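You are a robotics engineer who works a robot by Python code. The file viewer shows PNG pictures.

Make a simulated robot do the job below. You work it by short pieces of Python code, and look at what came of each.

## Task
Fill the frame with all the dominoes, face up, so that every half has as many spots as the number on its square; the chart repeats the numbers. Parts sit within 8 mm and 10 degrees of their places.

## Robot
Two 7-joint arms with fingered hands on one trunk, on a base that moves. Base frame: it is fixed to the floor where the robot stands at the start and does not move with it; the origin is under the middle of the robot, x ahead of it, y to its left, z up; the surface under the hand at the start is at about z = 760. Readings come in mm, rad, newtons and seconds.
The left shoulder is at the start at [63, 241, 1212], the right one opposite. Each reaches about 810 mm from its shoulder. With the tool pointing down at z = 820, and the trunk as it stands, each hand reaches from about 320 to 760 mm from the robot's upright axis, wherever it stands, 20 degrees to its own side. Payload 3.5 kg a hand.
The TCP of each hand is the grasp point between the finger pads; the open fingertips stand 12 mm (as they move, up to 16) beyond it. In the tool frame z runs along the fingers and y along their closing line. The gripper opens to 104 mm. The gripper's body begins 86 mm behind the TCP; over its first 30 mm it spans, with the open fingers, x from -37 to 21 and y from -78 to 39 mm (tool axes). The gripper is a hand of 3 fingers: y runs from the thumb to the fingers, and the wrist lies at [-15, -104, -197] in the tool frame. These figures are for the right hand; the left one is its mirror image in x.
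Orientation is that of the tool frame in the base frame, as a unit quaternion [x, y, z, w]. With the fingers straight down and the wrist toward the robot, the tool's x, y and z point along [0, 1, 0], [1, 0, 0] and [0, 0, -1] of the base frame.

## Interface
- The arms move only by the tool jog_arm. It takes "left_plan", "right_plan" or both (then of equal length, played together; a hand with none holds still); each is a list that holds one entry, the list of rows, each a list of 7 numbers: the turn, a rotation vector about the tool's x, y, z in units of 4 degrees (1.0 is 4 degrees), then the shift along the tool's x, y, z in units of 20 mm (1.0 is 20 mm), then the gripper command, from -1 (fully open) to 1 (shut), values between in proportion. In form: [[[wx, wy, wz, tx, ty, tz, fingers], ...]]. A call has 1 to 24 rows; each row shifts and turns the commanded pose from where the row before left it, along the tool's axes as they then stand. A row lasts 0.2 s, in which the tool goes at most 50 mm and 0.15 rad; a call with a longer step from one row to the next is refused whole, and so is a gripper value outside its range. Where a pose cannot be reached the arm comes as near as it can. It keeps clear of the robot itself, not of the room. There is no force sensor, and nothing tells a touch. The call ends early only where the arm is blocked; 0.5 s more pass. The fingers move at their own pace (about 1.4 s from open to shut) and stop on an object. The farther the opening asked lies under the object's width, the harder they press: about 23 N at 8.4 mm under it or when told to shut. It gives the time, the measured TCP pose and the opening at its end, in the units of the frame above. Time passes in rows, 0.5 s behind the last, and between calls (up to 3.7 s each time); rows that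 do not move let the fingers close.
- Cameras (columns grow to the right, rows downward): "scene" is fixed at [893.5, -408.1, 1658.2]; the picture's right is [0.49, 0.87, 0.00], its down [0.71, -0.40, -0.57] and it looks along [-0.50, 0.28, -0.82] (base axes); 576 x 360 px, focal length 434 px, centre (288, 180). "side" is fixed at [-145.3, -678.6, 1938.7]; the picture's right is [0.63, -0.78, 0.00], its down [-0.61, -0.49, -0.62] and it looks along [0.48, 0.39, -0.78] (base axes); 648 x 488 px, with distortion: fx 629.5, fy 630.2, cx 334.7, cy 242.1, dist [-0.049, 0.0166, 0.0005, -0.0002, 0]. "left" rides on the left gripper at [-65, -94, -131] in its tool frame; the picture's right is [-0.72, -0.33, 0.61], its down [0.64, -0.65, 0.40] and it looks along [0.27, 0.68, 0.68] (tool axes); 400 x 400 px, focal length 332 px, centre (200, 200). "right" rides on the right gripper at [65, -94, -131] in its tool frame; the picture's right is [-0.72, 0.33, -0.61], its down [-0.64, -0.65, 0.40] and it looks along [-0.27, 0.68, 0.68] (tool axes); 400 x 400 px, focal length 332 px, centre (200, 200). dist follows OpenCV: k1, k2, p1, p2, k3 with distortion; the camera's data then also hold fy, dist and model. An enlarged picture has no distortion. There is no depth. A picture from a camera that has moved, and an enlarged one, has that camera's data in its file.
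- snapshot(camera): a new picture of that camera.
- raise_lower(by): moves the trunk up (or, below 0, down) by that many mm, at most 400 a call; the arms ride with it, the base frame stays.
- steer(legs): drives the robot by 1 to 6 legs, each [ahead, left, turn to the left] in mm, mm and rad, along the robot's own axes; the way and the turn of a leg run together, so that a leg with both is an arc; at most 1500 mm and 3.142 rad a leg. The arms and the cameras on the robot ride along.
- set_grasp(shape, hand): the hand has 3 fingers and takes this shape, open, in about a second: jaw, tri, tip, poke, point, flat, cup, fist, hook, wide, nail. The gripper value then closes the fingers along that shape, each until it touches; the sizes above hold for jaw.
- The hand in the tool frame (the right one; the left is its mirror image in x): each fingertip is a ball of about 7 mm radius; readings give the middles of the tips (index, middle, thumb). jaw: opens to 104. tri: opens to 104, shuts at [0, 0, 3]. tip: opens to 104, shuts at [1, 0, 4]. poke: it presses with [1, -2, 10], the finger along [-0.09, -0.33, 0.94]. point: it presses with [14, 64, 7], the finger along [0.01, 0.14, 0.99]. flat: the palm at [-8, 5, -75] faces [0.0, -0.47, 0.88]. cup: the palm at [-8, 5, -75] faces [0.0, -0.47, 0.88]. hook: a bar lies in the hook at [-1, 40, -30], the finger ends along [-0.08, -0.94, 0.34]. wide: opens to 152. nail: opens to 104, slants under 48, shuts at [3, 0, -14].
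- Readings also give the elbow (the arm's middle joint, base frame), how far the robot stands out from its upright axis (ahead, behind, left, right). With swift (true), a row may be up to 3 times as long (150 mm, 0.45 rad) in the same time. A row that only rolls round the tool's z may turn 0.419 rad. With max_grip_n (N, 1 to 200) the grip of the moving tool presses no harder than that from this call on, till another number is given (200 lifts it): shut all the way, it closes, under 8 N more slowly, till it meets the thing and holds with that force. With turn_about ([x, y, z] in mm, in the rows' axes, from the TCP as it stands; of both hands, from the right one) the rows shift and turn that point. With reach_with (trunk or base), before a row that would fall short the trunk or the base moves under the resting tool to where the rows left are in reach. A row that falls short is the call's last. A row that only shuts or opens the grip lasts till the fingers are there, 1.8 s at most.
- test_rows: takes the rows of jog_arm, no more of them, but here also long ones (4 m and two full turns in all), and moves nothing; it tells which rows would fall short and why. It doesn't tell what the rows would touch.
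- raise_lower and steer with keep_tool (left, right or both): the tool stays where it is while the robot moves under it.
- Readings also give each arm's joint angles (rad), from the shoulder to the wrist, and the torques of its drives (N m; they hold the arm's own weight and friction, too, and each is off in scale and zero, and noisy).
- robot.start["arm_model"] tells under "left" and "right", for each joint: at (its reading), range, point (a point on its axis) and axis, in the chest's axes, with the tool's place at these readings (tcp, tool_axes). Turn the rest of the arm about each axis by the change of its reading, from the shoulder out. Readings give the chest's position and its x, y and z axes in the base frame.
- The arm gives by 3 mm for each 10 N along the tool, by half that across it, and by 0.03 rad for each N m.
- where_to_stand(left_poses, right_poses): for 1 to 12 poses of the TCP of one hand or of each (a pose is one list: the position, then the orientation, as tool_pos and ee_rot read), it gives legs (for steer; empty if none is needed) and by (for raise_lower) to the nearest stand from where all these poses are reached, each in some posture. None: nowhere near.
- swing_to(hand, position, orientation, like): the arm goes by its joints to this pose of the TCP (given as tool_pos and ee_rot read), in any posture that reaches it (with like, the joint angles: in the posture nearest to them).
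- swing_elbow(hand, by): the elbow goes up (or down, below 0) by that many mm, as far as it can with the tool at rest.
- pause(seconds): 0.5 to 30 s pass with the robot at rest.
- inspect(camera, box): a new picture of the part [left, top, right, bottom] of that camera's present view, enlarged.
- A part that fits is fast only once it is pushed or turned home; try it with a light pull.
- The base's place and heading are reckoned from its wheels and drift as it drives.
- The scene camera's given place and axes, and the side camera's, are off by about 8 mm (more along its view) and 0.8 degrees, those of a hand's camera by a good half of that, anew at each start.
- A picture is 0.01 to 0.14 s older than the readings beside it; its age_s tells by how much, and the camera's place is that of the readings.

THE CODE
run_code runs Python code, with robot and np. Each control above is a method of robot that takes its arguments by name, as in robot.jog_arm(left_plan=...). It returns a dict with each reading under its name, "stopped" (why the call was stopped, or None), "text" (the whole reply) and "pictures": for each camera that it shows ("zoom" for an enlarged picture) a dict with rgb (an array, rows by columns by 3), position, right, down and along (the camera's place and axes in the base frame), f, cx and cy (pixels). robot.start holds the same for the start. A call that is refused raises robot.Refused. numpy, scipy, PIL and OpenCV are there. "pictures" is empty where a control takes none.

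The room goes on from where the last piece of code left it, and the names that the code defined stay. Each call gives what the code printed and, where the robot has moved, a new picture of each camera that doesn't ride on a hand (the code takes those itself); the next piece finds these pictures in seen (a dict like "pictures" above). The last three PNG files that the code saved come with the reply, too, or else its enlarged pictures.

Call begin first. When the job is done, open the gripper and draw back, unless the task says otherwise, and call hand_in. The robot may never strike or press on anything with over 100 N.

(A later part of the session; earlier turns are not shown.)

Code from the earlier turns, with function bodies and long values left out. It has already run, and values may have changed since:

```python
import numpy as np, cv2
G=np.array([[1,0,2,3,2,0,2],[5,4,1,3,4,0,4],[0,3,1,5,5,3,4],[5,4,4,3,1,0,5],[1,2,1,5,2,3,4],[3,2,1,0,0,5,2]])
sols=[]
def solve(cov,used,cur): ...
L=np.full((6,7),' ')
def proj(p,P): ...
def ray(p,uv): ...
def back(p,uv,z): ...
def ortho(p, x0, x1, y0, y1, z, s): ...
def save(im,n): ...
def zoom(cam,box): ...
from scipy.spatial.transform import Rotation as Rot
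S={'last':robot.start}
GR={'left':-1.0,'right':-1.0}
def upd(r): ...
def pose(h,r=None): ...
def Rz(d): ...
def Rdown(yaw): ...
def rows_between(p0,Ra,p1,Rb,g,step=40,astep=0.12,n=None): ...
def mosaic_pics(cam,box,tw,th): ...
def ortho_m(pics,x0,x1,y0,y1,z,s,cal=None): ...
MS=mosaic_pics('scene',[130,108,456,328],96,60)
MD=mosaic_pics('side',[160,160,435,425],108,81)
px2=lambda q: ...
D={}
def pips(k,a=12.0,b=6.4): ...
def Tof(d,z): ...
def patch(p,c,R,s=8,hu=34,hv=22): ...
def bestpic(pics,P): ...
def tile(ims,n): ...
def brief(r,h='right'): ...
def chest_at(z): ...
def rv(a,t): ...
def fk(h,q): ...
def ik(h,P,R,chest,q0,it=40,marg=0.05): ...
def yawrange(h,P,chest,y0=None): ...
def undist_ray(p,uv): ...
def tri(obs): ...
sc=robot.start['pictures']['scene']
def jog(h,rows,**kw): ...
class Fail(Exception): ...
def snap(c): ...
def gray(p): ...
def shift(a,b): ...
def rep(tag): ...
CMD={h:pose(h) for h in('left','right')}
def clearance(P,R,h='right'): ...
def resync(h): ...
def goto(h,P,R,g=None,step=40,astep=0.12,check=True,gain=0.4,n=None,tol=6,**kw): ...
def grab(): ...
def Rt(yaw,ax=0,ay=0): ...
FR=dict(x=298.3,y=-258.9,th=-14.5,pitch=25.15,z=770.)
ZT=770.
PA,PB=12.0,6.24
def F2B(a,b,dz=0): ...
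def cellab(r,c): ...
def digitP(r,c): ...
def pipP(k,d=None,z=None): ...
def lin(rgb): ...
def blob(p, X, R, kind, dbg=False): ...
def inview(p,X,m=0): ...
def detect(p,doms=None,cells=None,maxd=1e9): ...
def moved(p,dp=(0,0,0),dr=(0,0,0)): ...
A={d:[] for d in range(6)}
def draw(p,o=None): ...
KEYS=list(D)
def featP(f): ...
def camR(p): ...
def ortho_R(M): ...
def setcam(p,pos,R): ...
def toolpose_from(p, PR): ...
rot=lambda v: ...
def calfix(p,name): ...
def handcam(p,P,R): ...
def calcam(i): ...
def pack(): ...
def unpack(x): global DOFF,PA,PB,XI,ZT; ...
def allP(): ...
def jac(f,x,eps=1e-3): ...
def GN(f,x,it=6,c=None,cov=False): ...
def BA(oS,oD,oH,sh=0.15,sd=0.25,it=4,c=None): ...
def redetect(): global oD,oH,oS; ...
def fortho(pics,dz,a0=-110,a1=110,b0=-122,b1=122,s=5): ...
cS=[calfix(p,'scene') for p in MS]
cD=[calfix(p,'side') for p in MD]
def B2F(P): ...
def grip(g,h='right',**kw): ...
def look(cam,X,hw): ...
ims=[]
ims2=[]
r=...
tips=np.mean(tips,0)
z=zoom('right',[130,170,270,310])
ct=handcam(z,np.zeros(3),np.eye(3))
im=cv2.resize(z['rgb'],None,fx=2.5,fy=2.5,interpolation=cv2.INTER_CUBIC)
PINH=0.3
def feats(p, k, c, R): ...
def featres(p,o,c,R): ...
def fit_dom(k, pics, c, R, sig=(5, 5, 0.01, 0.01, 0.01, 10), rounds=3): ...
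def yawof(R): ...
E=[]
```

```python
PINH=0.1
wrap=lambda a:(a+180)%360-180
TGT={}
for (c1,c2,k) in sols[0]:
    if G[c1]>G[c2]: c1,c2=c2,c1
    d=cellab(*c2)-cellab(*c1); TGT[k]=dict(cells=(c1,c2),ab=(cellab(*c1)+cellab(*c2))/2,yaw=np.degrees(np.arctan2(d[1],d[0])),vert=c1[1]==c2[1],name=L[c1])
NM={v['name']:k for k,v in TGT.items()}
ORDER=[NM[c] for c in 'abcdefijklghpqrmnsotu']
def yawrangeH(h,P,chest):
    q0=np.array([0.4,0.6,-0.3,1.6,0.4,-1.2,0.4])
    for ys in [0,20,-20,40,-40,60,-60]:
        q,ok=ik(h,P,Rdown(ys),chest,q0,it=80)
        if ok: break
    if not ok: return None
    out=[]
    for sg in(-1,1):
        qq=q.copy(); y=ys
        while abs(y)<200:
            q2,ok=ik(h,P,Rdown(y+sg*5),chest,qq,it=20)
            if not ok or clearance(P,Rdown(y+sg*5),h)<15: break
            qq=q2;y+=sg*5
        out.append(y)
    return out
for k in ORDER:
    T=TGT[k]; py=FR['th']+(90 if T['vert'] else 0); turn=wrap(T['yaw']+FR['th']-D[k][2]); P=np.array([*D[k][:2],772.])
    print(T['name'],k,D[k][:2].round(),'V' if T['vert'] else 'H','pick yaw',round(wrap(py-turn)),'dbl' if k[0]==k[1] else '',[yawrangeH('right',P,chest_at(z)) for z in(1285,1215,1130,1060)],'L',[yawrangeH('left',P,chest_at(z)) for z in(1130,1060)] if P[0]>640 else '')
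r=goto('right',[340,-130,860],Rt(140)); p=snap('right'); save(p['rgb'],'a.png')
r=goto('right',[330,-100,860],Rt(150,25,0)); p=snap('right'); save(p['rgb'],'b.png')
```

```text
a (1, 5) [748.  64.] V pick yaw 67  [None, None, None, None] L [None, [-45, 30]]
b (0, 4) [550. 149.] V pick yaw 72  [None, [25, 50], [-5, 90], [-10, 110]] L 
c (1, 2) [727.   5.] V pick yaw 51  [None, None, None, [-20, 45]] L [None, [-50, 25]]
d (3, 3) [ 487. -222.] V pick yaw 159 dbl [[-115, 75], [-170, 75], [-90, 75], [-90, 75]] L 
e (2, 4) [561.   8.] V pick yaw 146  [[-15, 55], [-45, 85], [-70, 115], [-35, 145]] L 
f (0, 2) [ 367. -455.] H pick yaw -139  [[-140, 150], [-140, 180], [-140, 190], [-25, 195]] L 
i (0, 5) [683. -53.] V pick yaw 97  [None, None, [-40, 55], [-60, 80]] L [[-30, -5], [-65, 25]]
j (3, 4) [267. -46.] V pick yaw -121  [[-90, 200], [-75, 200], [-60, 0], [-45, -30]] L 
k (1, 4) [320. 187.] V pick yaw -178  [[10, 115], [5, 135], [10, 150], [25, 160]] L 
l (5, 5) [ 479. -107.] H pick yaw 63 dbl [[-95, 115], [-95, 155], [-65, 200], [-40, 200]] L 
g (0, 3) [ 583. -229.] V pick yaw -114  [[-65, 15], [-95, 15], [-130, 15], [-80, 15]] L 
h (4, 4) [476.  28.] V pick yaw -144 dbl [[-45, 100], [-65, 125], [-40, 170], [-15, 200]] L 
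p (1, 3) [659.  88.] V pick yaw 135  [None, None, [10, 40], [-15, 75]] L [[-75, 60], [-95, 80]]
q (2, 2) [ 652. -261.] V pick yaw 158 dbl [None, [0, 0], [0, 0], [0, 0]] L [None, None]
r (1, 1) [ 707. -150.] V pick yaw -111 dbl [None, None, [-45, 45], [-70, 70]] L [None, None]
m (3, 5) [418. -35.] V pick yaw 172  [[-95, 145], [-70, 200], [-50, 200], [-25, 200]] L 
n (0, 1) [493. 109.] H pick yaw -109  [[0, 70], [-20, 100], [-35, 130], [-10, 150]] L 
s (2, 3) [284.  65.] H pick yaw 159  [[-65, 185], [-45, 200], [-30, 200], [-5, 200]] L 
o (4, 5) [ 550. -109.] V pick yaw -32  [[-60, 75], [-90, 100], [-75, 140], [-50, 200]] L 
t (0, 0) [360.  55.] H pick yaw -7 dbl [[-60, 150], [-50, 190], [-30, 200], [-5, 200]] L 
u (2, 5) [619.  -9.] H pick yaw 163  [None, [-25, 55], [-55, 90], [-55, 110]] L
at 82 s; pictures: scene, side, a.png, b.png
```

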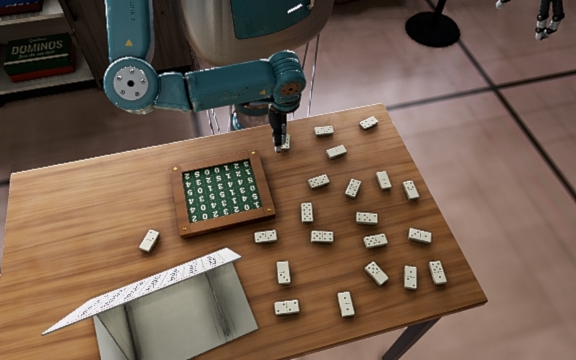

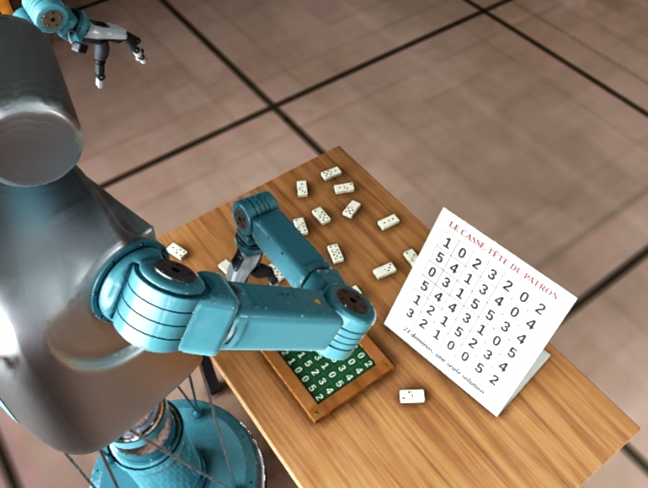

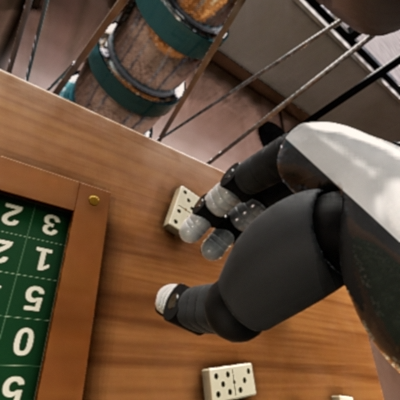

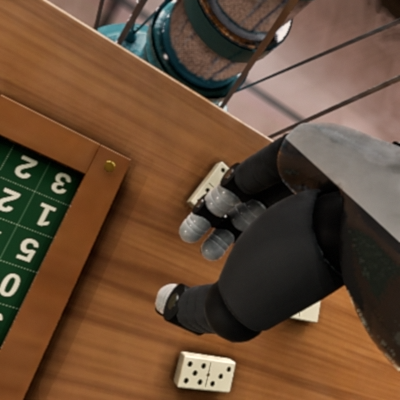

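```python
def curcam(p): return handcam(p,*toolpose_from(p,pose('right')))
r=goto('right',[320,-200,860],Rt(120))
r=goto('right',[280,-260,860],Rt(110,-30,0)); v1=curcam(snap('right')); print(r['right_joint angles'],r['right_elbow'])
r=goto('right',[330,-120,860],Rt(130,-25,0)); v2=curcam(snap('right')); print(r['right_joint angles'],r['right_elbow'])
save(cv2.resize(np.hstack([v1['rgb'],v2['rgb']]),None,fx=1.8,fy=1.8,interpolation=cv2.INTER_CUBIC),'a.png')
print(v1['position'],v1['along'],v2['position'],v2['along'])
save(zoom('scene',[160,0,360,125])['rgb'],'b.png')
```

```text
[0.422, 1.025, -0.897, 1.435, 2.274, -1.396, -2.044] [122.8, -487.9, 1124.1]
[0.759, 0.564, -1.08, 1.262, 1.974, -1.532, -1.85] [228.9, -380.0, 1084.1]
[ 268.25408904 -425.42456186  928.87215263] [-0.06566772  0.96863047 -0.2396722 ] [ 373.63493871 -275.9702982   942.92302777] [-0.38161979  0.86668347 -0.32128817]
at 86 s; pictures: scene, side, a.png, b.png
```

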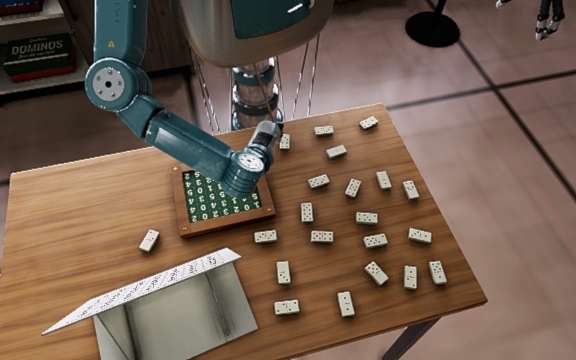

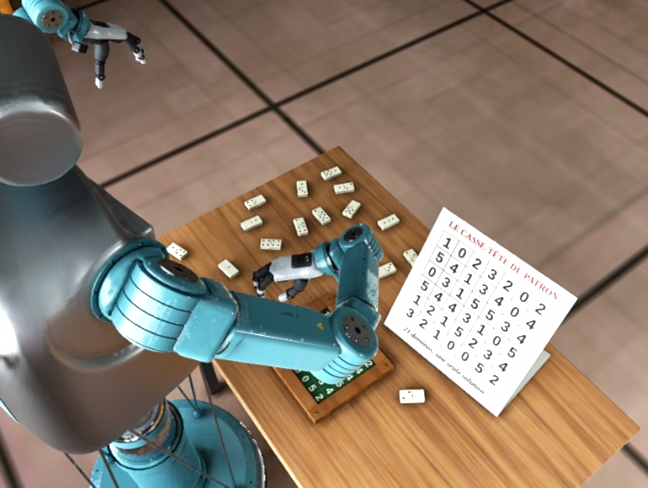

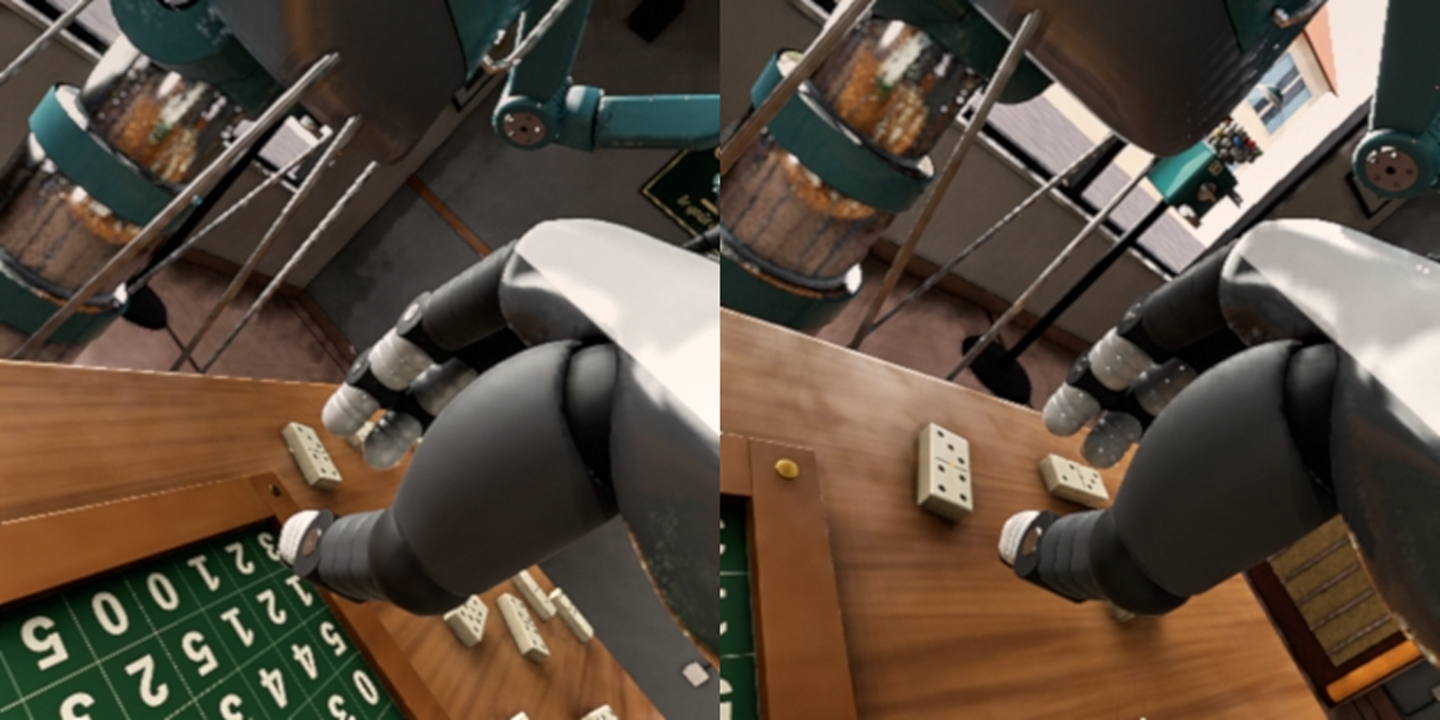

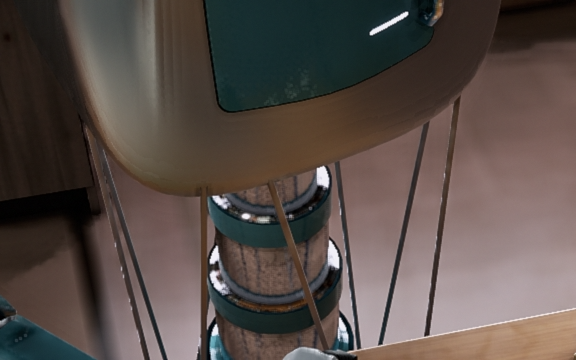

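```python
def aty(p,uv,y):
    d=ray(p,np.array(uv)/1.8); return (p['position']+d*(y-p['position'][1])/d[1]).round()
for uv in[(395,163),(425,135),(465,90),(500,40),(350,125),(270,75)]:
    print(uv,[aty(v1,uv,y) for y in(-100,0,80)])
for uv in[(440,153),(490,135),(540,75),(590,15),(380,120)]:
    print(uv,[aty(v2,uv,y) for y in(-100,0,80)])
print(tri([(v1,np.array([335,58])/1.8),(v2,np.array([313,15])/1.8)]).round())
sc_c=calfix(sc,'scene')
print([back(sc_c,uv,760).round() for uv in[(12,173),(150,147),(260,126),(384,104),(488,301)]])
print(S['last']['chest position'])
```

```text
(395, 163) [array([ 184., -100.,  937.]), array([158.,   0., 939.]), array([137.,  80., 941.])]
(425, 135) [array([ 186., -100.,  957.]), array([160.,   0., 966.]), array([140.,  80., 973.])]
(465, 90) [array([ 185., -100.,  987.]), array([ 159.,    0., 1004.]), array([ 138.,   80., 1019.])]
(500, 40) [array([ 180., -100., 1015.]), array([ 153.,    0., 1041.]), array([ 132.,   80., 1062.])]
(350, 125) [array([ 152., -100.,  934.]), array([116.,   0., 935.]), array([ 88.,  80., 937.])]
(270, 75) [array([ 100., -100.,  922.]), array([ 48.,   0., 920.]), array([  6.,  80., 918.])]
(440, 153) [array([ 262., -100.,  942.]), array([198.,   0., 941.]), array([147.,  80., 941.])]
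(490, 135) [array([ 270., -100.,  956.]), array([212.,   0., 964.]), array([165.,  80., 970.])]
(540, 75) [array([ 268., -100.,  978.]), array([208.,   0., 998.]), array([ 160.,   80., 1014.])]
(590, 15) [array([ 266., -100.,  999.]), array([ 204.,    0., 1030.]), array([ 155.,   80., 1056.])]
(380, 120) [array([ 235., -100.,  935.]), array([156.,   0., 930.]), array([ 93.,  80., 927.])]
[ 86. -19. 950.]
[array([  17., -690.,  760.]), array([ 105., -361.,  760.]), array([180., -76., 760.]), array([278., 272., 760.]), array([848., 118., 760.])]
[25.8, -0.3, 1285.5]
at 86 s; pictures: none, as the robot has not moved
```

```python
TH=9.6; ZTAB=ZT-TH
DZ={k:ZT for k in KEYS}      # top height of each domino
PLACED=[]; HELD=[None]
def dpose(k): return Tof(D[k],DZ[k])
def freecells():
    cov={c for k in PLACED for c in TGT[k]['cells']}
    return [(r,c) for r in range(6) for c in range(7) if (r,c) not in cov]
def world_feats(p,skip=()):
    o=[]
    for k in KEYS:
        if k==HELD[0] or k in skip: continue
        c,R=dpose(k)
        if np.linalg.norm(c-p['position'])>330 or not inview(p,c,-60 if p['f']<400 else -400): continue
        for Lp in pips(k,PA,PB):
            X=c+R@Lp
            if inview(p,X):
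                b=blob(p,X,R,'pip')
                if b and 10<b[1]<19: o.append((X,b[0]))
        if k[0]==0 and k[1]<2 and p['f']>400:
            o+=[(c+R@f[0],f[1]) for f in feats(p,k,c,R) if f[2]=='pin']
    for r,c in freecells():
        X=digitP(r,c)
        if inview(p,X):
            b=blob(p,X,Rz(FR['th']),'dig')
            if b and abs(b[1]/np.mean(A[G[r,c]],0)[0]-0.975)<0.09: o.append((X,b[0]))
    return o
def localize(zbox=None,skip=(),pics=None):
    if pics is None:
        pics=[snap('right')]
        if zbox is not None: pics.append(zoom('right',zbox))
    P0,Rr=toolpose_from(pics[0],pose('right')); x=np.zeros(6); mk=lambda x:(P0+x[:3],rot(x[3:]/1000)@Rr)
    for rnd in range(3):
        O=[world_feats(handcam(p,*mk(x)),skip) for p in pics]
        def f(x):
            out=[x/[.7,.7,.7,1.5,1.5,1.5]]
            for p,o in zip(pics,O):
                if o: out.append(((proj(handcam(p,*mk(x)),[a[0] for a in o])-np.array([a[1] for a in o]))/(0.1 if p['f']<400 else 0.22)).ravel())
            return np.concatenate(out)
        x0=x; x=GN(f,x,1); x=GN(f,x,3,c=6); x,sg=GN(f,x,4,c=2.5,cov=True)
        if np.abs(x-x0)[:3].max()<0.4: break
    rr=f(x)[6:]; P,R=mk(x)
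    S['loc']=dict(n=[len(o) for o in O],med=round(float(np.median(np.abs(rr))),2) if len(rr) else 99,sg=sg[:3].round(2),d=x.round(1)); S['pics']=[handcam(p,P,R) for p in pics]
    return P,R
def boxdraw(im,p,c,R,col=(255,0,0),t=None,s=1):
    t=t or TH
    C=np.array([[24,12,0],[24,-12,0],[-24,-12,0],[-24,12,0]],float); top=proj(p,c+C@R.T)*s; bot=proj(p,c+(C-[0,0,t])@R.T)*s
    I=lambda a:np.round((a-.5)*16).astype(np.int32)
    cv2.polylines(im,[I(top),I(bot)],True,col,1,cv2.LINE_AA,4); return im
def up2(p): return cv2.resize(p['rgb'],None,fx=2,fy=2,interpolation=cv2.INTER_CUBIC)
def Rg(yaw): return Rt(yaw,TILT,0)
TILT=-1.3
print(Rg(0)@[0,19,4],Rg(0)@[0,-19,3])
k=(5,5); c,R=dpose(k); yaw=wrap(D[k][2]+90); print(yaw)
r=goto('right',[400,-120,860],Rt(90))
GOPEN=0.2; XOFF=-2.5
Pg=np.array([c[0],c[1],772.2])-Rg(yaw)@[XOFF,0,0]
r=goto('right',Pg+[0,0,60],Rg(yaw),g=GOPEN)
r=goto('right',Pg+[0,0,18],Rg(yaw),step=15)
ZB=[115,175,255,315]
P,R_=localize(ZB); print(P-Pg,np.degrees(Rot.from_matrix(R_@Rg(yaw).T).as_rotvec()).round(2),S['loc'])
p=S['pics'][1]; save(boxdraw(up2(p),p,c,R,s=2),'a.png')
p=look('scene',c,40); save(boxdraw(up2(p),p,c,R,s=2),'b.png')
```

```text
[19.08585891  0.         -3.5679111 ] [-18.92704758   0.          -3.43028717]
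62.7829708694982
[ 2.23518855  0.1814156  19.38285216] [0.02 0.07 0.04] {'n': [17, 8], 'med': 0.16, 'sg': array([0.04, 0.02, 0.06]), 'd': array([-0.3, -0. , -0.1, -0.9,  0.2, -1.2])}
at 90 s; pictures: scene, side, a.png, b.png
```

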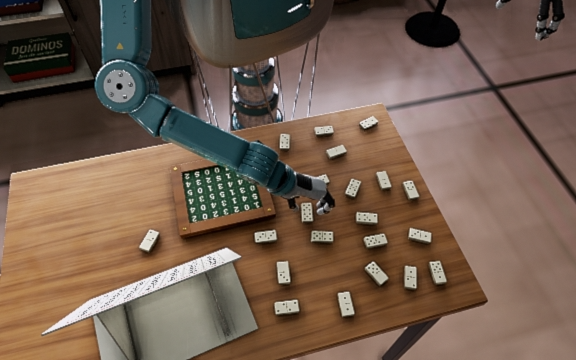

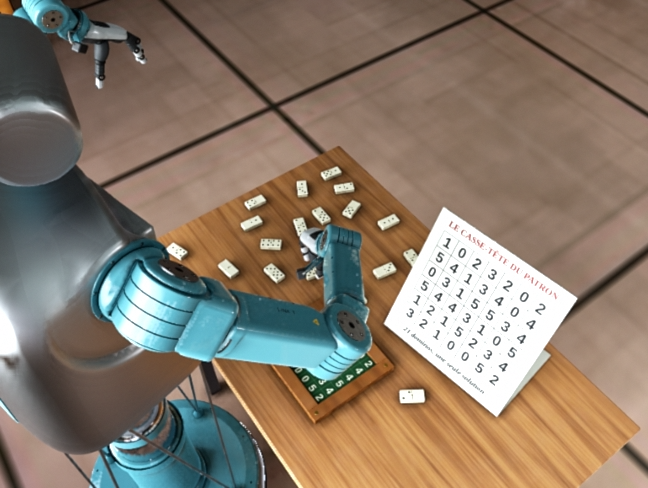

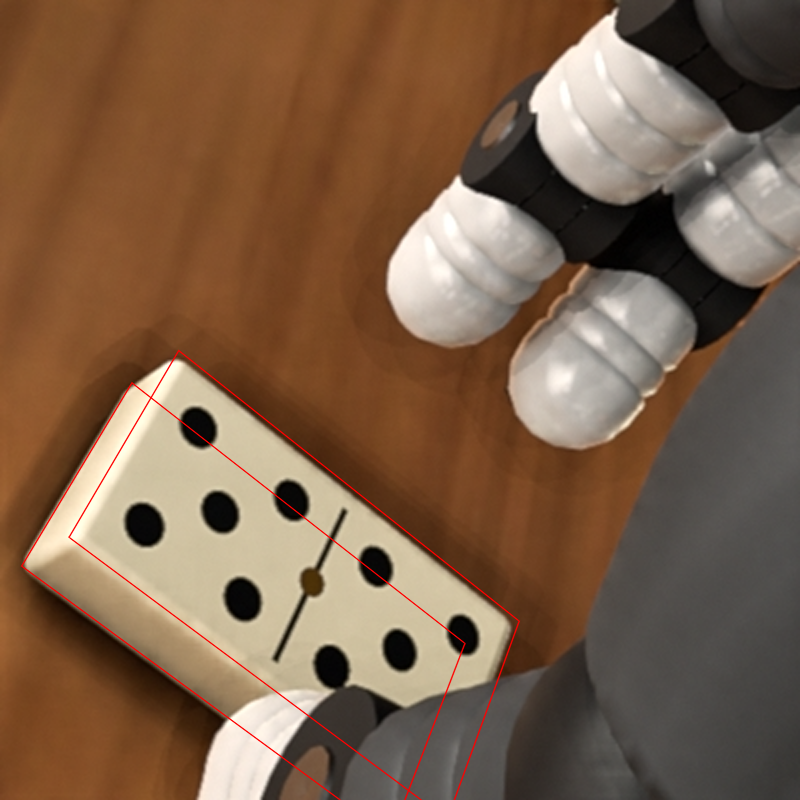

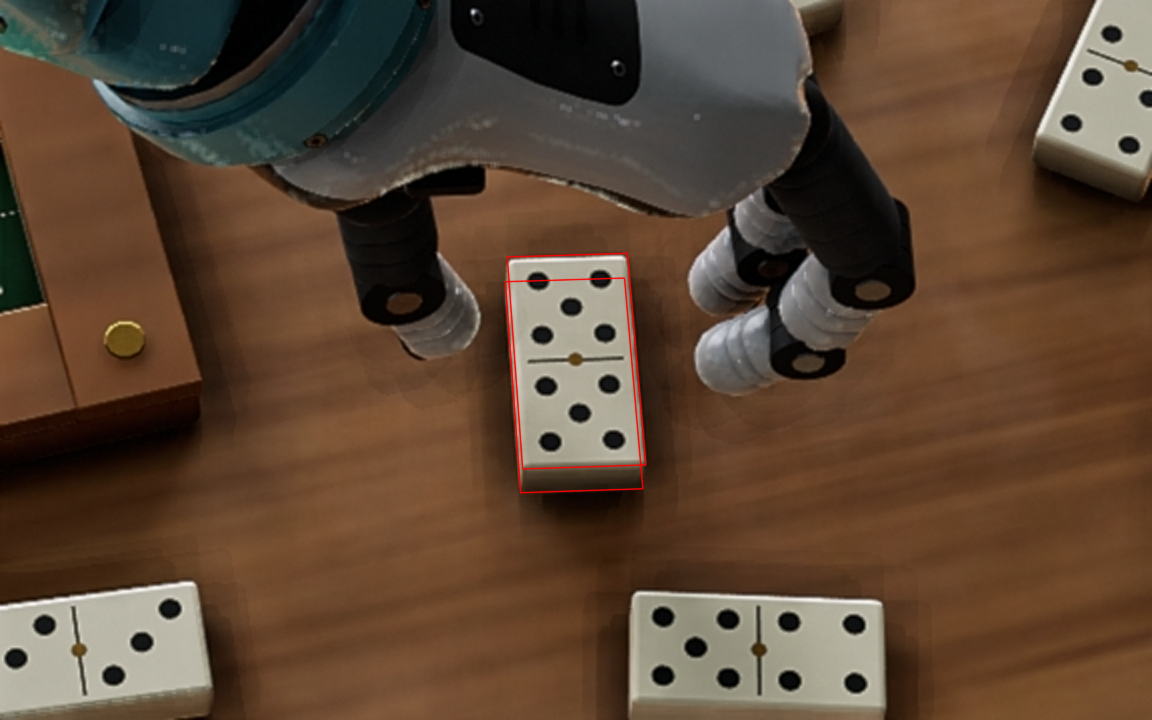

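```python
def nudge(dP,dR=None,g=None,step=8,h='right',n=None,**kw):
    P,R=CMD[h]
    return goto(h,P+np.array(dP,float),R if dR is None else dR@R,g=g,step=step,check=False,gain=0,n=n,tol=8,**kw)
def err(P,R,Pt,Rt_): return (P-Pt).round(2),np.degrees(Rot.from_matrix(R@Rt_.T).as_rotvec()).round(2)
P,Rh=P,R_
nudge(Pg+[0,0,4]-P,Rg(yaw)@Rh.T)
P,Rh=localize(ZB); print(err(P,Rh,Pg,Rg(yaw)),S['loc'])
nudge(Pg-P,Rg(yaw)@Rh.T)
P,Rh=localize(ZB); print(err(P,Rh,Pg,Rg(yaw)),S['loc'],S['last']['right_fingertips'])
p=look('scene',c,40); a1=up2(p)
r=grip(1,max_grip_n=5); print(r['right_gripper_width'],r['right_fingertips'],r['time'])
HELD[0]=k
P,Rh=localize(ZB); print(err(P,Rh,Pg,Rg(yaw)),S['loc'])
ps=look('scene',c,40)
c2,R2,inf=fit_dom(k,[S['pics'][1],ps],c,R,sig=(3,3,1,3,3,5)); print(inf['x'],inf['n'],inf['rms'],inf['sg'])
print('in hand',(Rh.T@(c2-P)).round(2),(Rh.T@R2).round(3))
p=S['pics'][1]; save(boxdraw(up2(p),p,c2,R2,s=2),'a.png')
save(np.vstack([a1,up2(ps)]),'b.png')
```

```text
(array([-1.03,  0.42,  2.88]), array([ 0.02, -0.01,  0.08])) {'n': [17, 8], 'med': 0.2, 'sg': array([0.03, 0.02, 0.05]), 'd': array([-0.4,  0. , -1.2, -0.3, -0.5,  0.1])}
(array([-0.14, -0.53,  0.4 ]), array([-0.04,  0.  , -0.01])) {'n': [20, 8], 'med': 0.21, 'sg': array([0.03, 0.02, 0.05]), 'd': array([-1.3, -0.1, -0.2, -1. ,  0.1, -0.7])} [[6.2, 28.6, 4.0], [-10.6, 27.6, 4.3], [-0.4, -28.6, 2.4]]
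16.1 [[5.8, 12.4, 4.1], [-10.7, 14.1, 4.4], [-0.1, -21.7, 3.9]] 93.3
(array([-0.09, -0.98,  1.18]), array([-0.17,  0.1 ,  0.03])) {'n': [13, 0], 'med': 0.16, 'sg': array([0.04, 0.13, 0.17]), 'd': array([-0.5,  0.2,  0.5,  0. , -0.5, -0.4])}
[ 0.55 -0.22  0.06 -0.04  0.02  4.83] [2, 2] 0.03 [1.14 2.77 0.07 1.39 2.74 0.38]
in hand [-2.73  0.9   3.77] [[-0.996  0.084  0.   ]
 [ 0.084  0.996  0.02 ]
 [ 0.001  0.02  -1.   ]]
at 93 s; pictures: scene, side, a.png, b.png
```

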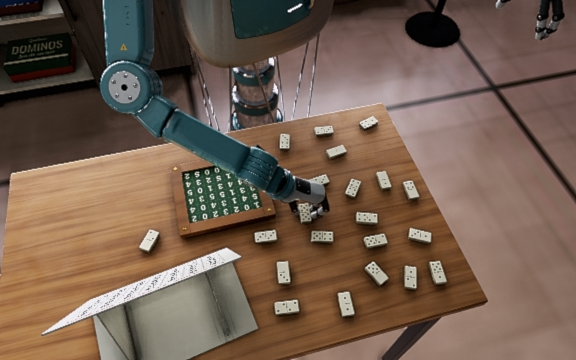

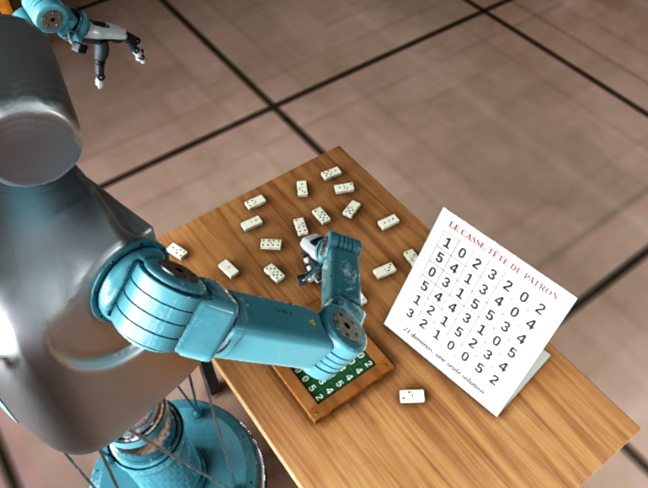

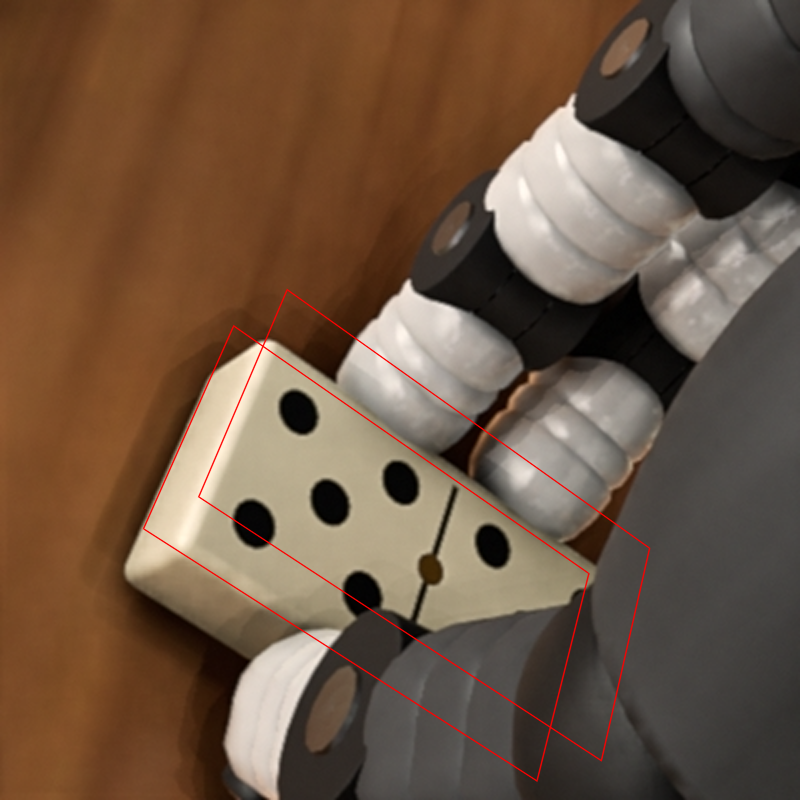

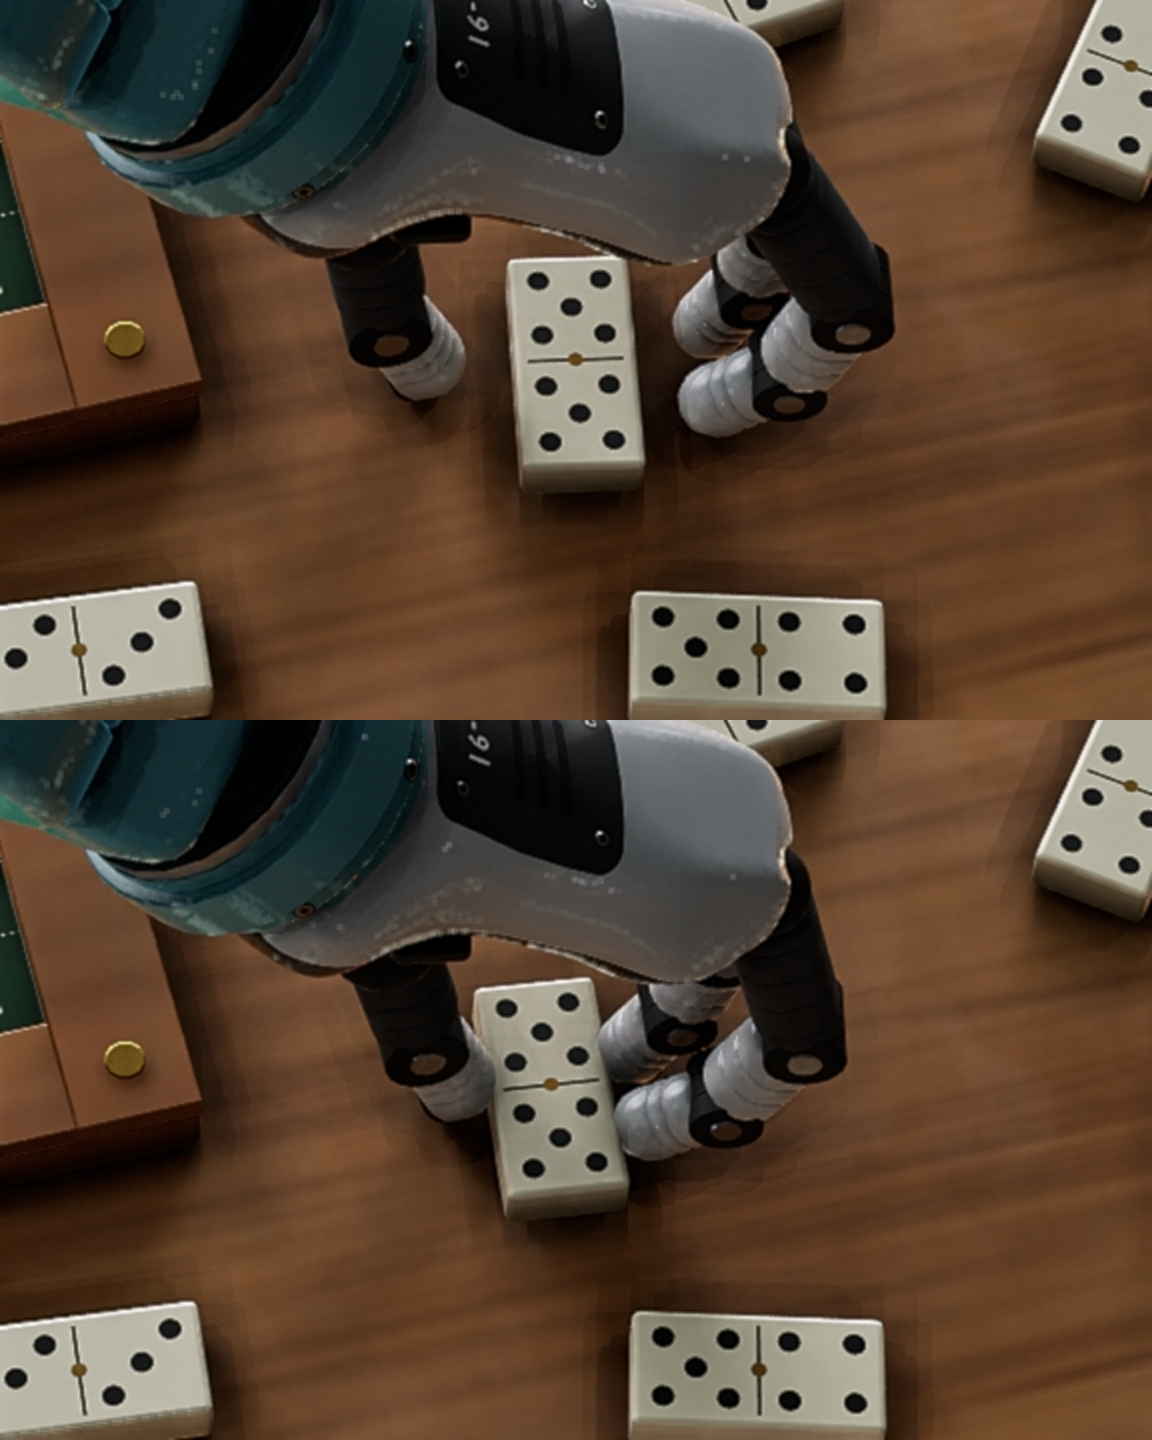

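```python
def dtemplate(k,s=4):
    us=(np.arange(44*s)+.5)/s-22; vs=10.5-(np.arange(21*s)+.5)/s; U,V=np.meshgrid(us,vs); T=np.zeros_like(U)
    for Lp in pips(k,PA,PB): T=np.maximum(T,np.clip((2.1-np.hypot(U-Lp[0],V-Lp[1]))*s+.5,0,1))
    T=np.maximum(T,np.clip((0.35-np.abs(U))*s+.5,0,1)*(np.abs(V)<9.6)); T=np.maximum(T,0.8*np.clip((1.4-np.hypot(U,V))*s+.5,0,1))
    return T.astype(np.float32)
def coarse(k,pics,c,R,rng=8,arng=12):
    s=4; T=cv2.GaussianBlur(dtemplate(k,s),(0,0),1.2); T0=T-T.mean(); best=(-1e9,)
    for a in np.arange(-arng,arng+.1,1.5):
        Ra=R@Rz(a); tot=0
        for p in pics:
            im=patch(p,c,Ra,s=s,hu=22+rng,hv=11+rng).astype(np.float32); bad=(im[...,0]>250)&(im[...,1]<30)
            g=im[...,1]; cl=cv2.morphologyEx(g,cv2.MORPH_CLOSE,cv2.getStructuringElement(cv2.MORPH_ELLIPSE,(23,23)))
            bh=(cl-g)/np.maximum(cl,110); bh[bad]=0
            tot=tot+cv2.matchTemplate(bh.astype(np.float32),T0,cv2.TM_CCORR)/(T0*T0).sum()
        i,j=np.unravel_index(np.argmax(tot),tot.shape)
        if tot[i,j]>best[0]: best=(float(tot[i,j]),c+Ra@np.array([(j-(tot.shape[1]-1)/2)/s,-(i-(tot.shape[0]-1)/2)/s,0]),Ra)
    return best[1],best[2],round(best[0],2)
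def meas_held(k,c,R,sig=(3,3,1.5,4,4,5),rng=8,side=False,search=True):
    P,Rh=localize(ZB); pics=[S['pics'][1],look('scene',c,40)]
    if side: pics.append(look('side',c,40))
    sc_=None
    if search: c,R,sc_=coarse(k,pics,c,R,rng)
    c2,R2,inf=fit_dom(k,pics,c,R,sig=sig); inf['score']=sc_; S['hp']=pics; S['inf']=inf
    return P,Rh,c2,R2
def tiltof(R): return np.degrees([np.arcsin(R[2,0]),np.arcsin(R[2,1])]).round(1)
def rep_held(tag,P,Rh,c2,R2):
    r=S['last']; inf=S['inf']; Rl=Rh.T@R2
    print(tag,'w',r['right_gripper_width'],r['right_fingertips'],'| tcp',P.round(1),'dom',c2.round(2),round(yawof(R2),1),'tilt',tiltof(R2),'| inhand',(Rh.T@(c2-P)).round(2),round(np.degrees(np.arctan(Rl[1,0]/Rl[0,0])),1),inf['n'],inf['rms'],inf['score'])
m=meas_held(k,c,R); rep_held('5N',*m)
for F in (2,1):
    r=grip(1,max_grip_n=F); m=meas_held(k,m[2],m[3]); rep_held(f'{F}N',*m)
p=S['hp'][0]; save(boxdraw(up2(p),p,m[2],m[3],s=2),'a.png')
```

```text
5N w 16.1 [[5.8, 12.4, 4.1], [-10.7, 14.1, 4.4], [-0.1, -21.7, 3.9]] | tcp [ 476.8 -106.7  773.4] dom [ 477.72 -111.7   769.64] -22.4 tilt [ 0.1 -0.2] | inhand [-3.14 -4.08  3.66] -4.7 [9, 15] 0.41 1.52
2N w 16.5 [[6.6, 13.8, 4.0], [-10.7, 14.1, 4.4], [-0.1, -21.7, 3.9]] | tcp [ 477.  -106.7  773.2] dom [ 477.75 -111.7   769.59] -23.0 tilt [ 0.  -0.3] | inhand [-2.99 -4.19  3.51] -4.3 [9, 15] 0.29 1.52
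1N w 16.4 [[6.6, 13.8, 4.0], [-10.7, 14.1, 4.4], [-0.1, -21.7, 3.9]] | tcp [ 476.9 -106.5  773.3] dom [ 477.75 -111.43  769.52] -22.3 tilt [ 0.  -0.1] | inhand [-3.  -4.1  3.7] -5.0 [9, 15] 0.29 1.52
at 94 s; pictures: scene, side, a.png
```

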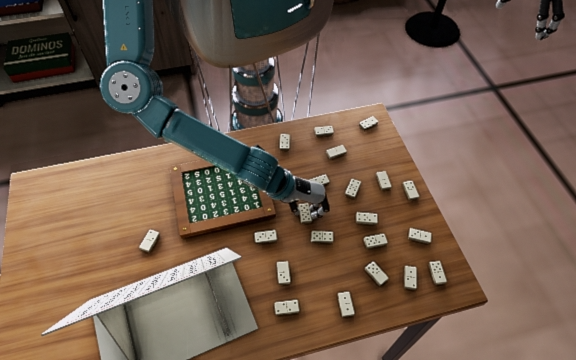

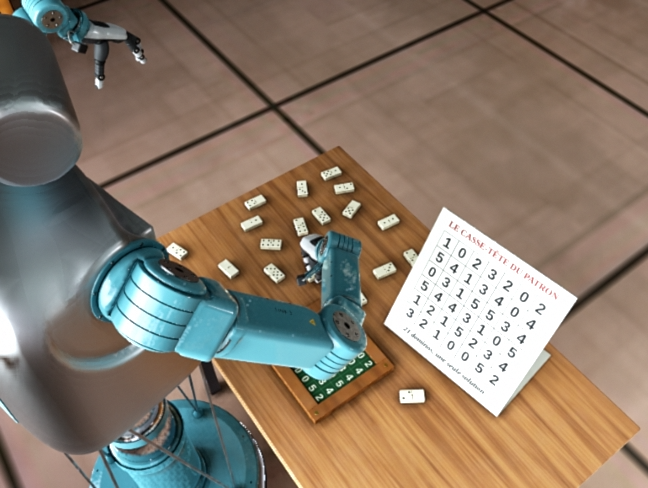

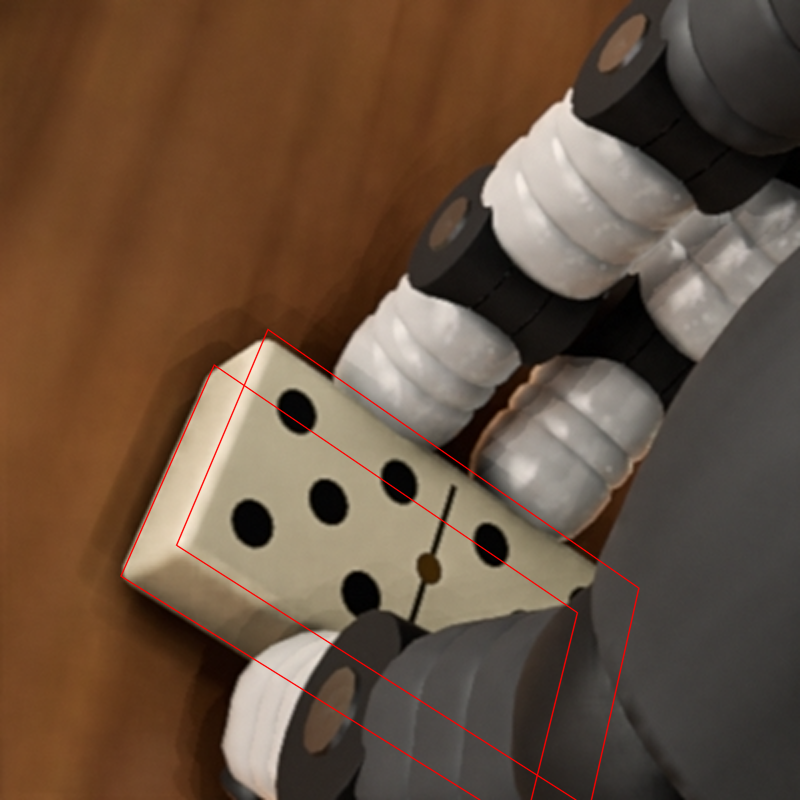

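```python
r=grip(1,max_grip_n=3)
nudge([0,0,4],step=2)
m=meas_held(k,m[2]+[0,0,3],m[3],sig=(3,3,3,6,6,5)); rep_held('lift4',*m)
nudge([0,0,4],step=2)
m=meas_held(k,m[2]+[0,0,4],m[3],sig=(3,3,3,6,6,5)); rep_held('lift8',*m)
upd(robot.pause(seconds=3))
m=meas_held(k,m[2],m[3],sig=(3,3,3,6,6,5)); rep_held('wait',*m)
p=S['hp'][0]; save(boxdraw(up2(p),p,m[2],m[3],s=2),'a.png')
p=S['hp'][1]; save(boxdraw(up2(p),p,m[2],m[3],s=2),'b.png')
```

```text
lift4 w 15.4 [[7.2, 12.4, 4.3], [-10.7, 14.1, 4.4], [-0.1, -21.7, 3.9]] | tcp [ 477.  -105.5  775.2] dom [ 477.87 -110.67  771.15] -21.8 tilt [-0.7  0.5] | inhand [-3.1  -4.31  3.97] -5.3 [9, 15] 3.02 1.23
lift8 w 15.4 [[7.2, 12.4, 4.3], [-10.7, 14.1, 4.4], [-0.1, -21.7, 3.9]] | tcp [ 476.3 -106.6  777.8] dom [ 477.5  -111.16  773.51] -21.7 tilt [-0.4 -0. ] | inhand [-3.11 -3.59  4.16] -5.6 [9, 15] 0.38 1.1
wait w 14.5 [[5.5, 13.4, 5.6], [-10.7, 14.1, 4.4], [-0.1, -21.7, 3.9]] | tcp [ 476.4 -106.4  778.9] dom [ 477.11 -111.23  774.67] -22.3 tilt [ 1.  -0.3] | inhand [-2.83 -4.02  4.12] -4.9 [9, 15] 0.37 1.29
at 99 s; pictures: scene, side, a.png, b.png
```

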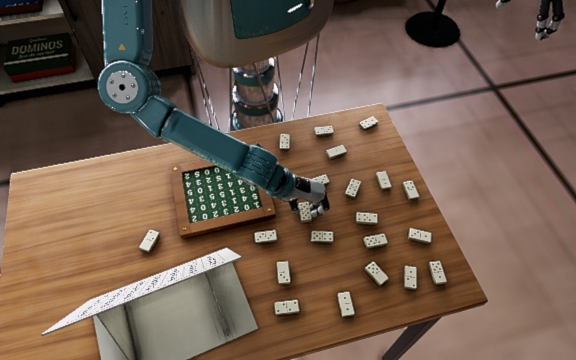

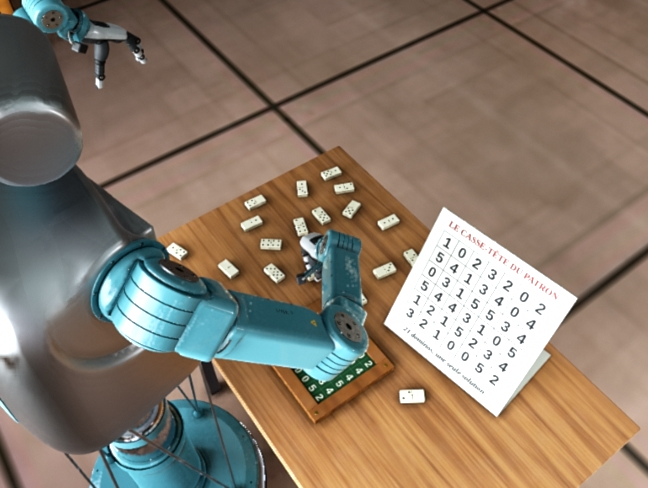

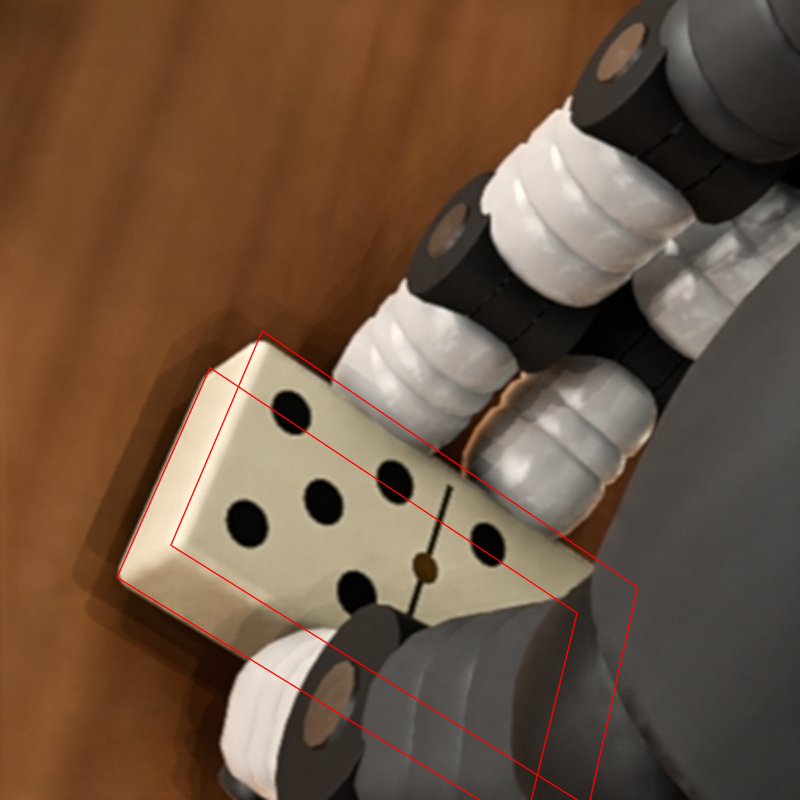

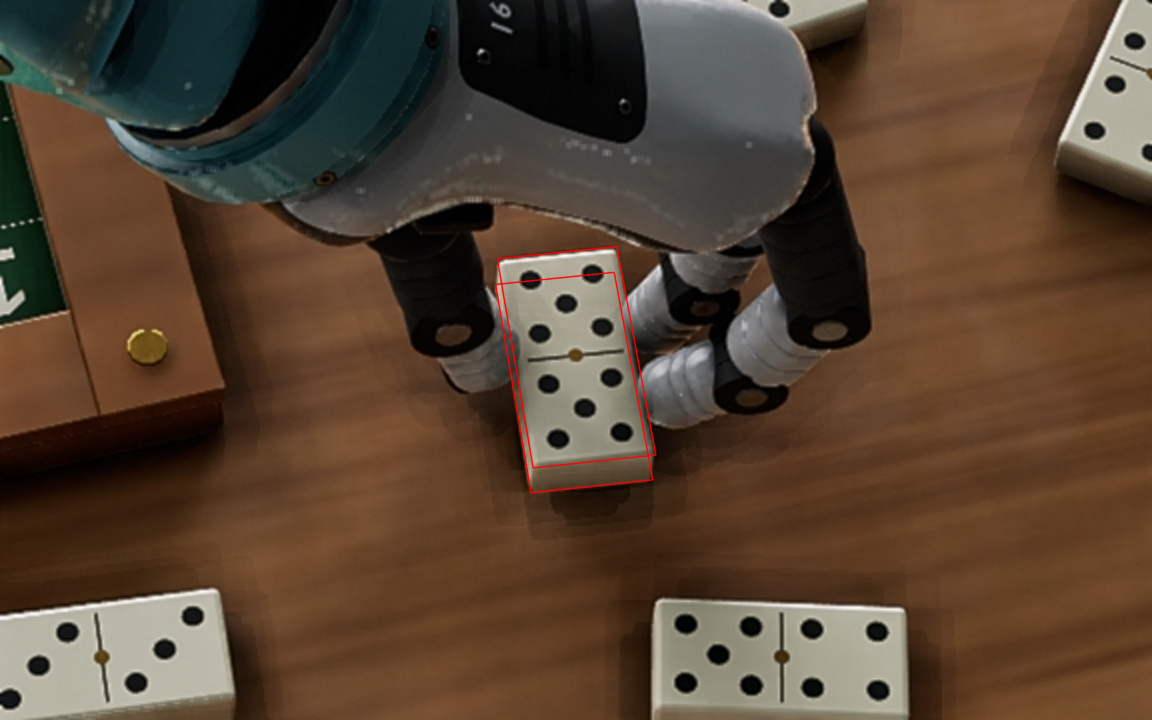

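```python
def settle(t=1.0): return upd(robot.pause(seconds=t))
nudge([0,0,3],step=2); settle(2)
m=meas_held(k,m[2]+[0,0,3],m[3],sig=(3,3,3,6,6,5)); rep_held('before',*m)
r=grip(0.38); settle()
m2=meas_held(k,np.array([*m[2][:2],ZT]),Rz(yawof(m[3])),sig=(3,3,1,2,2,5)); rep_held('after',*m2)
print('shift in tool axes',(m[1].T@(m2[2]-m[2])).round(2),yawof(m2[3])-yawof(m[3]))
D[k]=np.array([*m2[2][:2],yawof(m2[3])]); HELD[0]=None
p=S['hp'][0]; save(boxdraw(up2(p),p,m2[2],m2[3],s=2),'a.png')
```

```text
before w 14.5 [[5.5, 13.4, 5.6], [-10.7, 14.1, 4.4], [-0.1, -21.7, 3.9]] | tcp [ 475.6 -105.7  781.9] dom [ 476.21 -110.62  777.79] -22.4 tilt [ 0.9 -0.2] | inhand [-2.79 -4.14  4.02] -4.8 [9, 15] 0.31 1.51
after w 32.6 [[6.7, 23.0, 3.9], [-10.6, 23.7, 4.1], [0.1, -25.8, 2.2]] | tcp [ 475.5 -105.8  782. ] dom [ 477.3  -110.94  769.55] -22.8 tilt [-0.   0.1] | inhand [-3.9  -4.03 12.4 ] -4.4 [10, 15] 0.26 1.58
shift in tool axes [-1.12  0.03  8.24] -0.42330547150696063
at 104 s; pictures: scene, side, a.png
```

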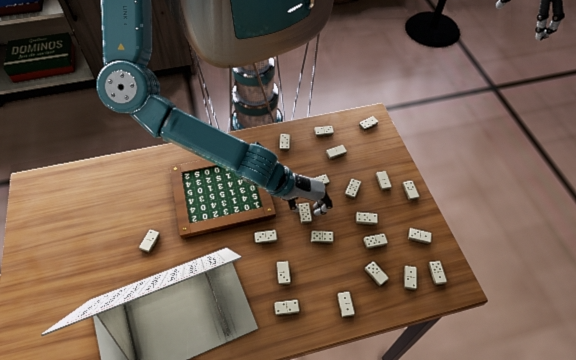

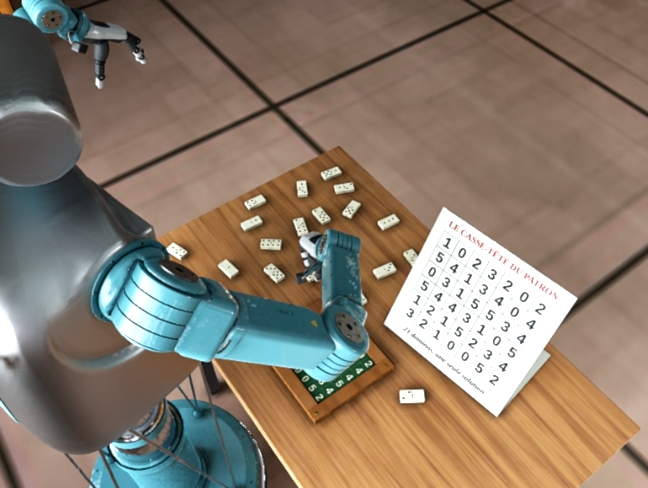

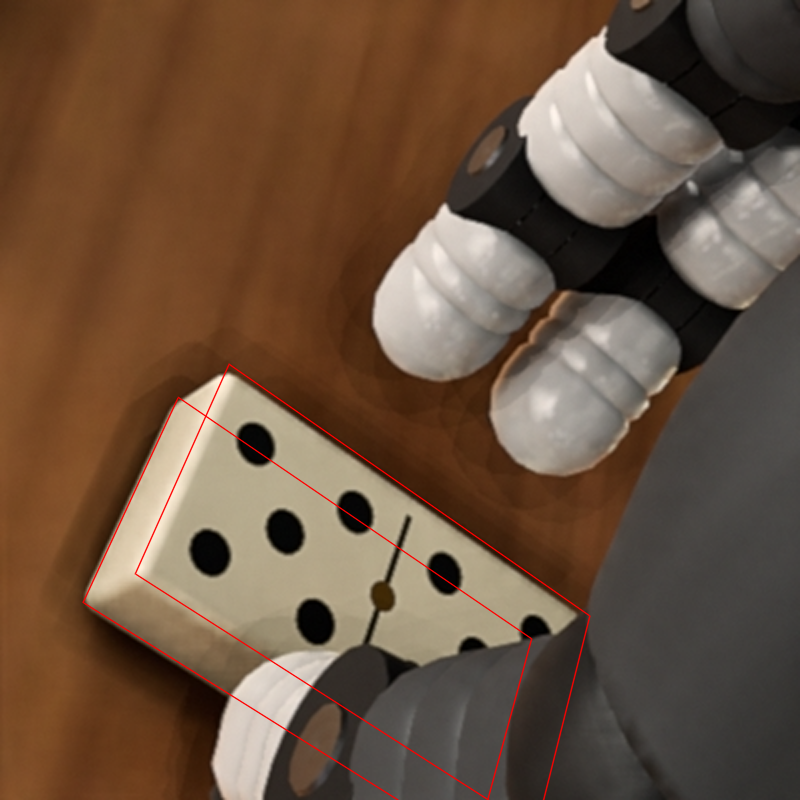

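```python
nudge([0,0,60],step=20)
P0=np.array([430,-170,880.]); v=sc_c['position']-P0; v/=np.linalg.norm(v)
tx=-v; ty=np.cross([0,0,1],v); ty/=np.linalg.norm(ty); tz=np.cross(tx,ty); Rp=np.stack([tx,ty,tz],1); print(Rp.round(2))
r=goto('right',P0,Rp,g=0.54); settle(); print(S['last']['right_fingertips'],S['last']['right_gripper_width'])
P,Rh=toolpose_from(snap('right'),pose('right'))
p=look('scene',P,40)
im=patch(p,P+Rh@[0,0,-5],np.stack([Rh[:,1],-Rh[:,2],-Rh[:,0]],1),s=12,hu=45,hv=28).copy()
for zz in range(-10,20,5):
    y=int((28+5+zz)*12); cv2.line(im,(0,y),(im.shape[1],y),(255,255,0) if zz else (255,0,0),1); cv2.putText(im,str(zz),(2,y-2),0,0.5,(255,255,0))
for yy in(-20,-12,0,12,20): x=int((45+yy)*12); cv2.line(im,(x,0),(x,im.shape[0]),(0,255,255),1)
for T in S['last']['right_fingertips']: cv2.circle(im,(int((45+T[1])*12),int((33+T[2])*12)),84,(255,0,0),1)
save(im,'a.png')
```

```text
[[-0.5   0.46  0.74]
 [ 0.26  0.89 -0.38]
 [-0.83 -0.   -0.56]]
[[5.8, 18.7, 4.2], [-11.2, 19.9, 3.8], [0.6, -19.7, 3.0]] 25.3
at 108 s; pictures: scene, side, a.png
```

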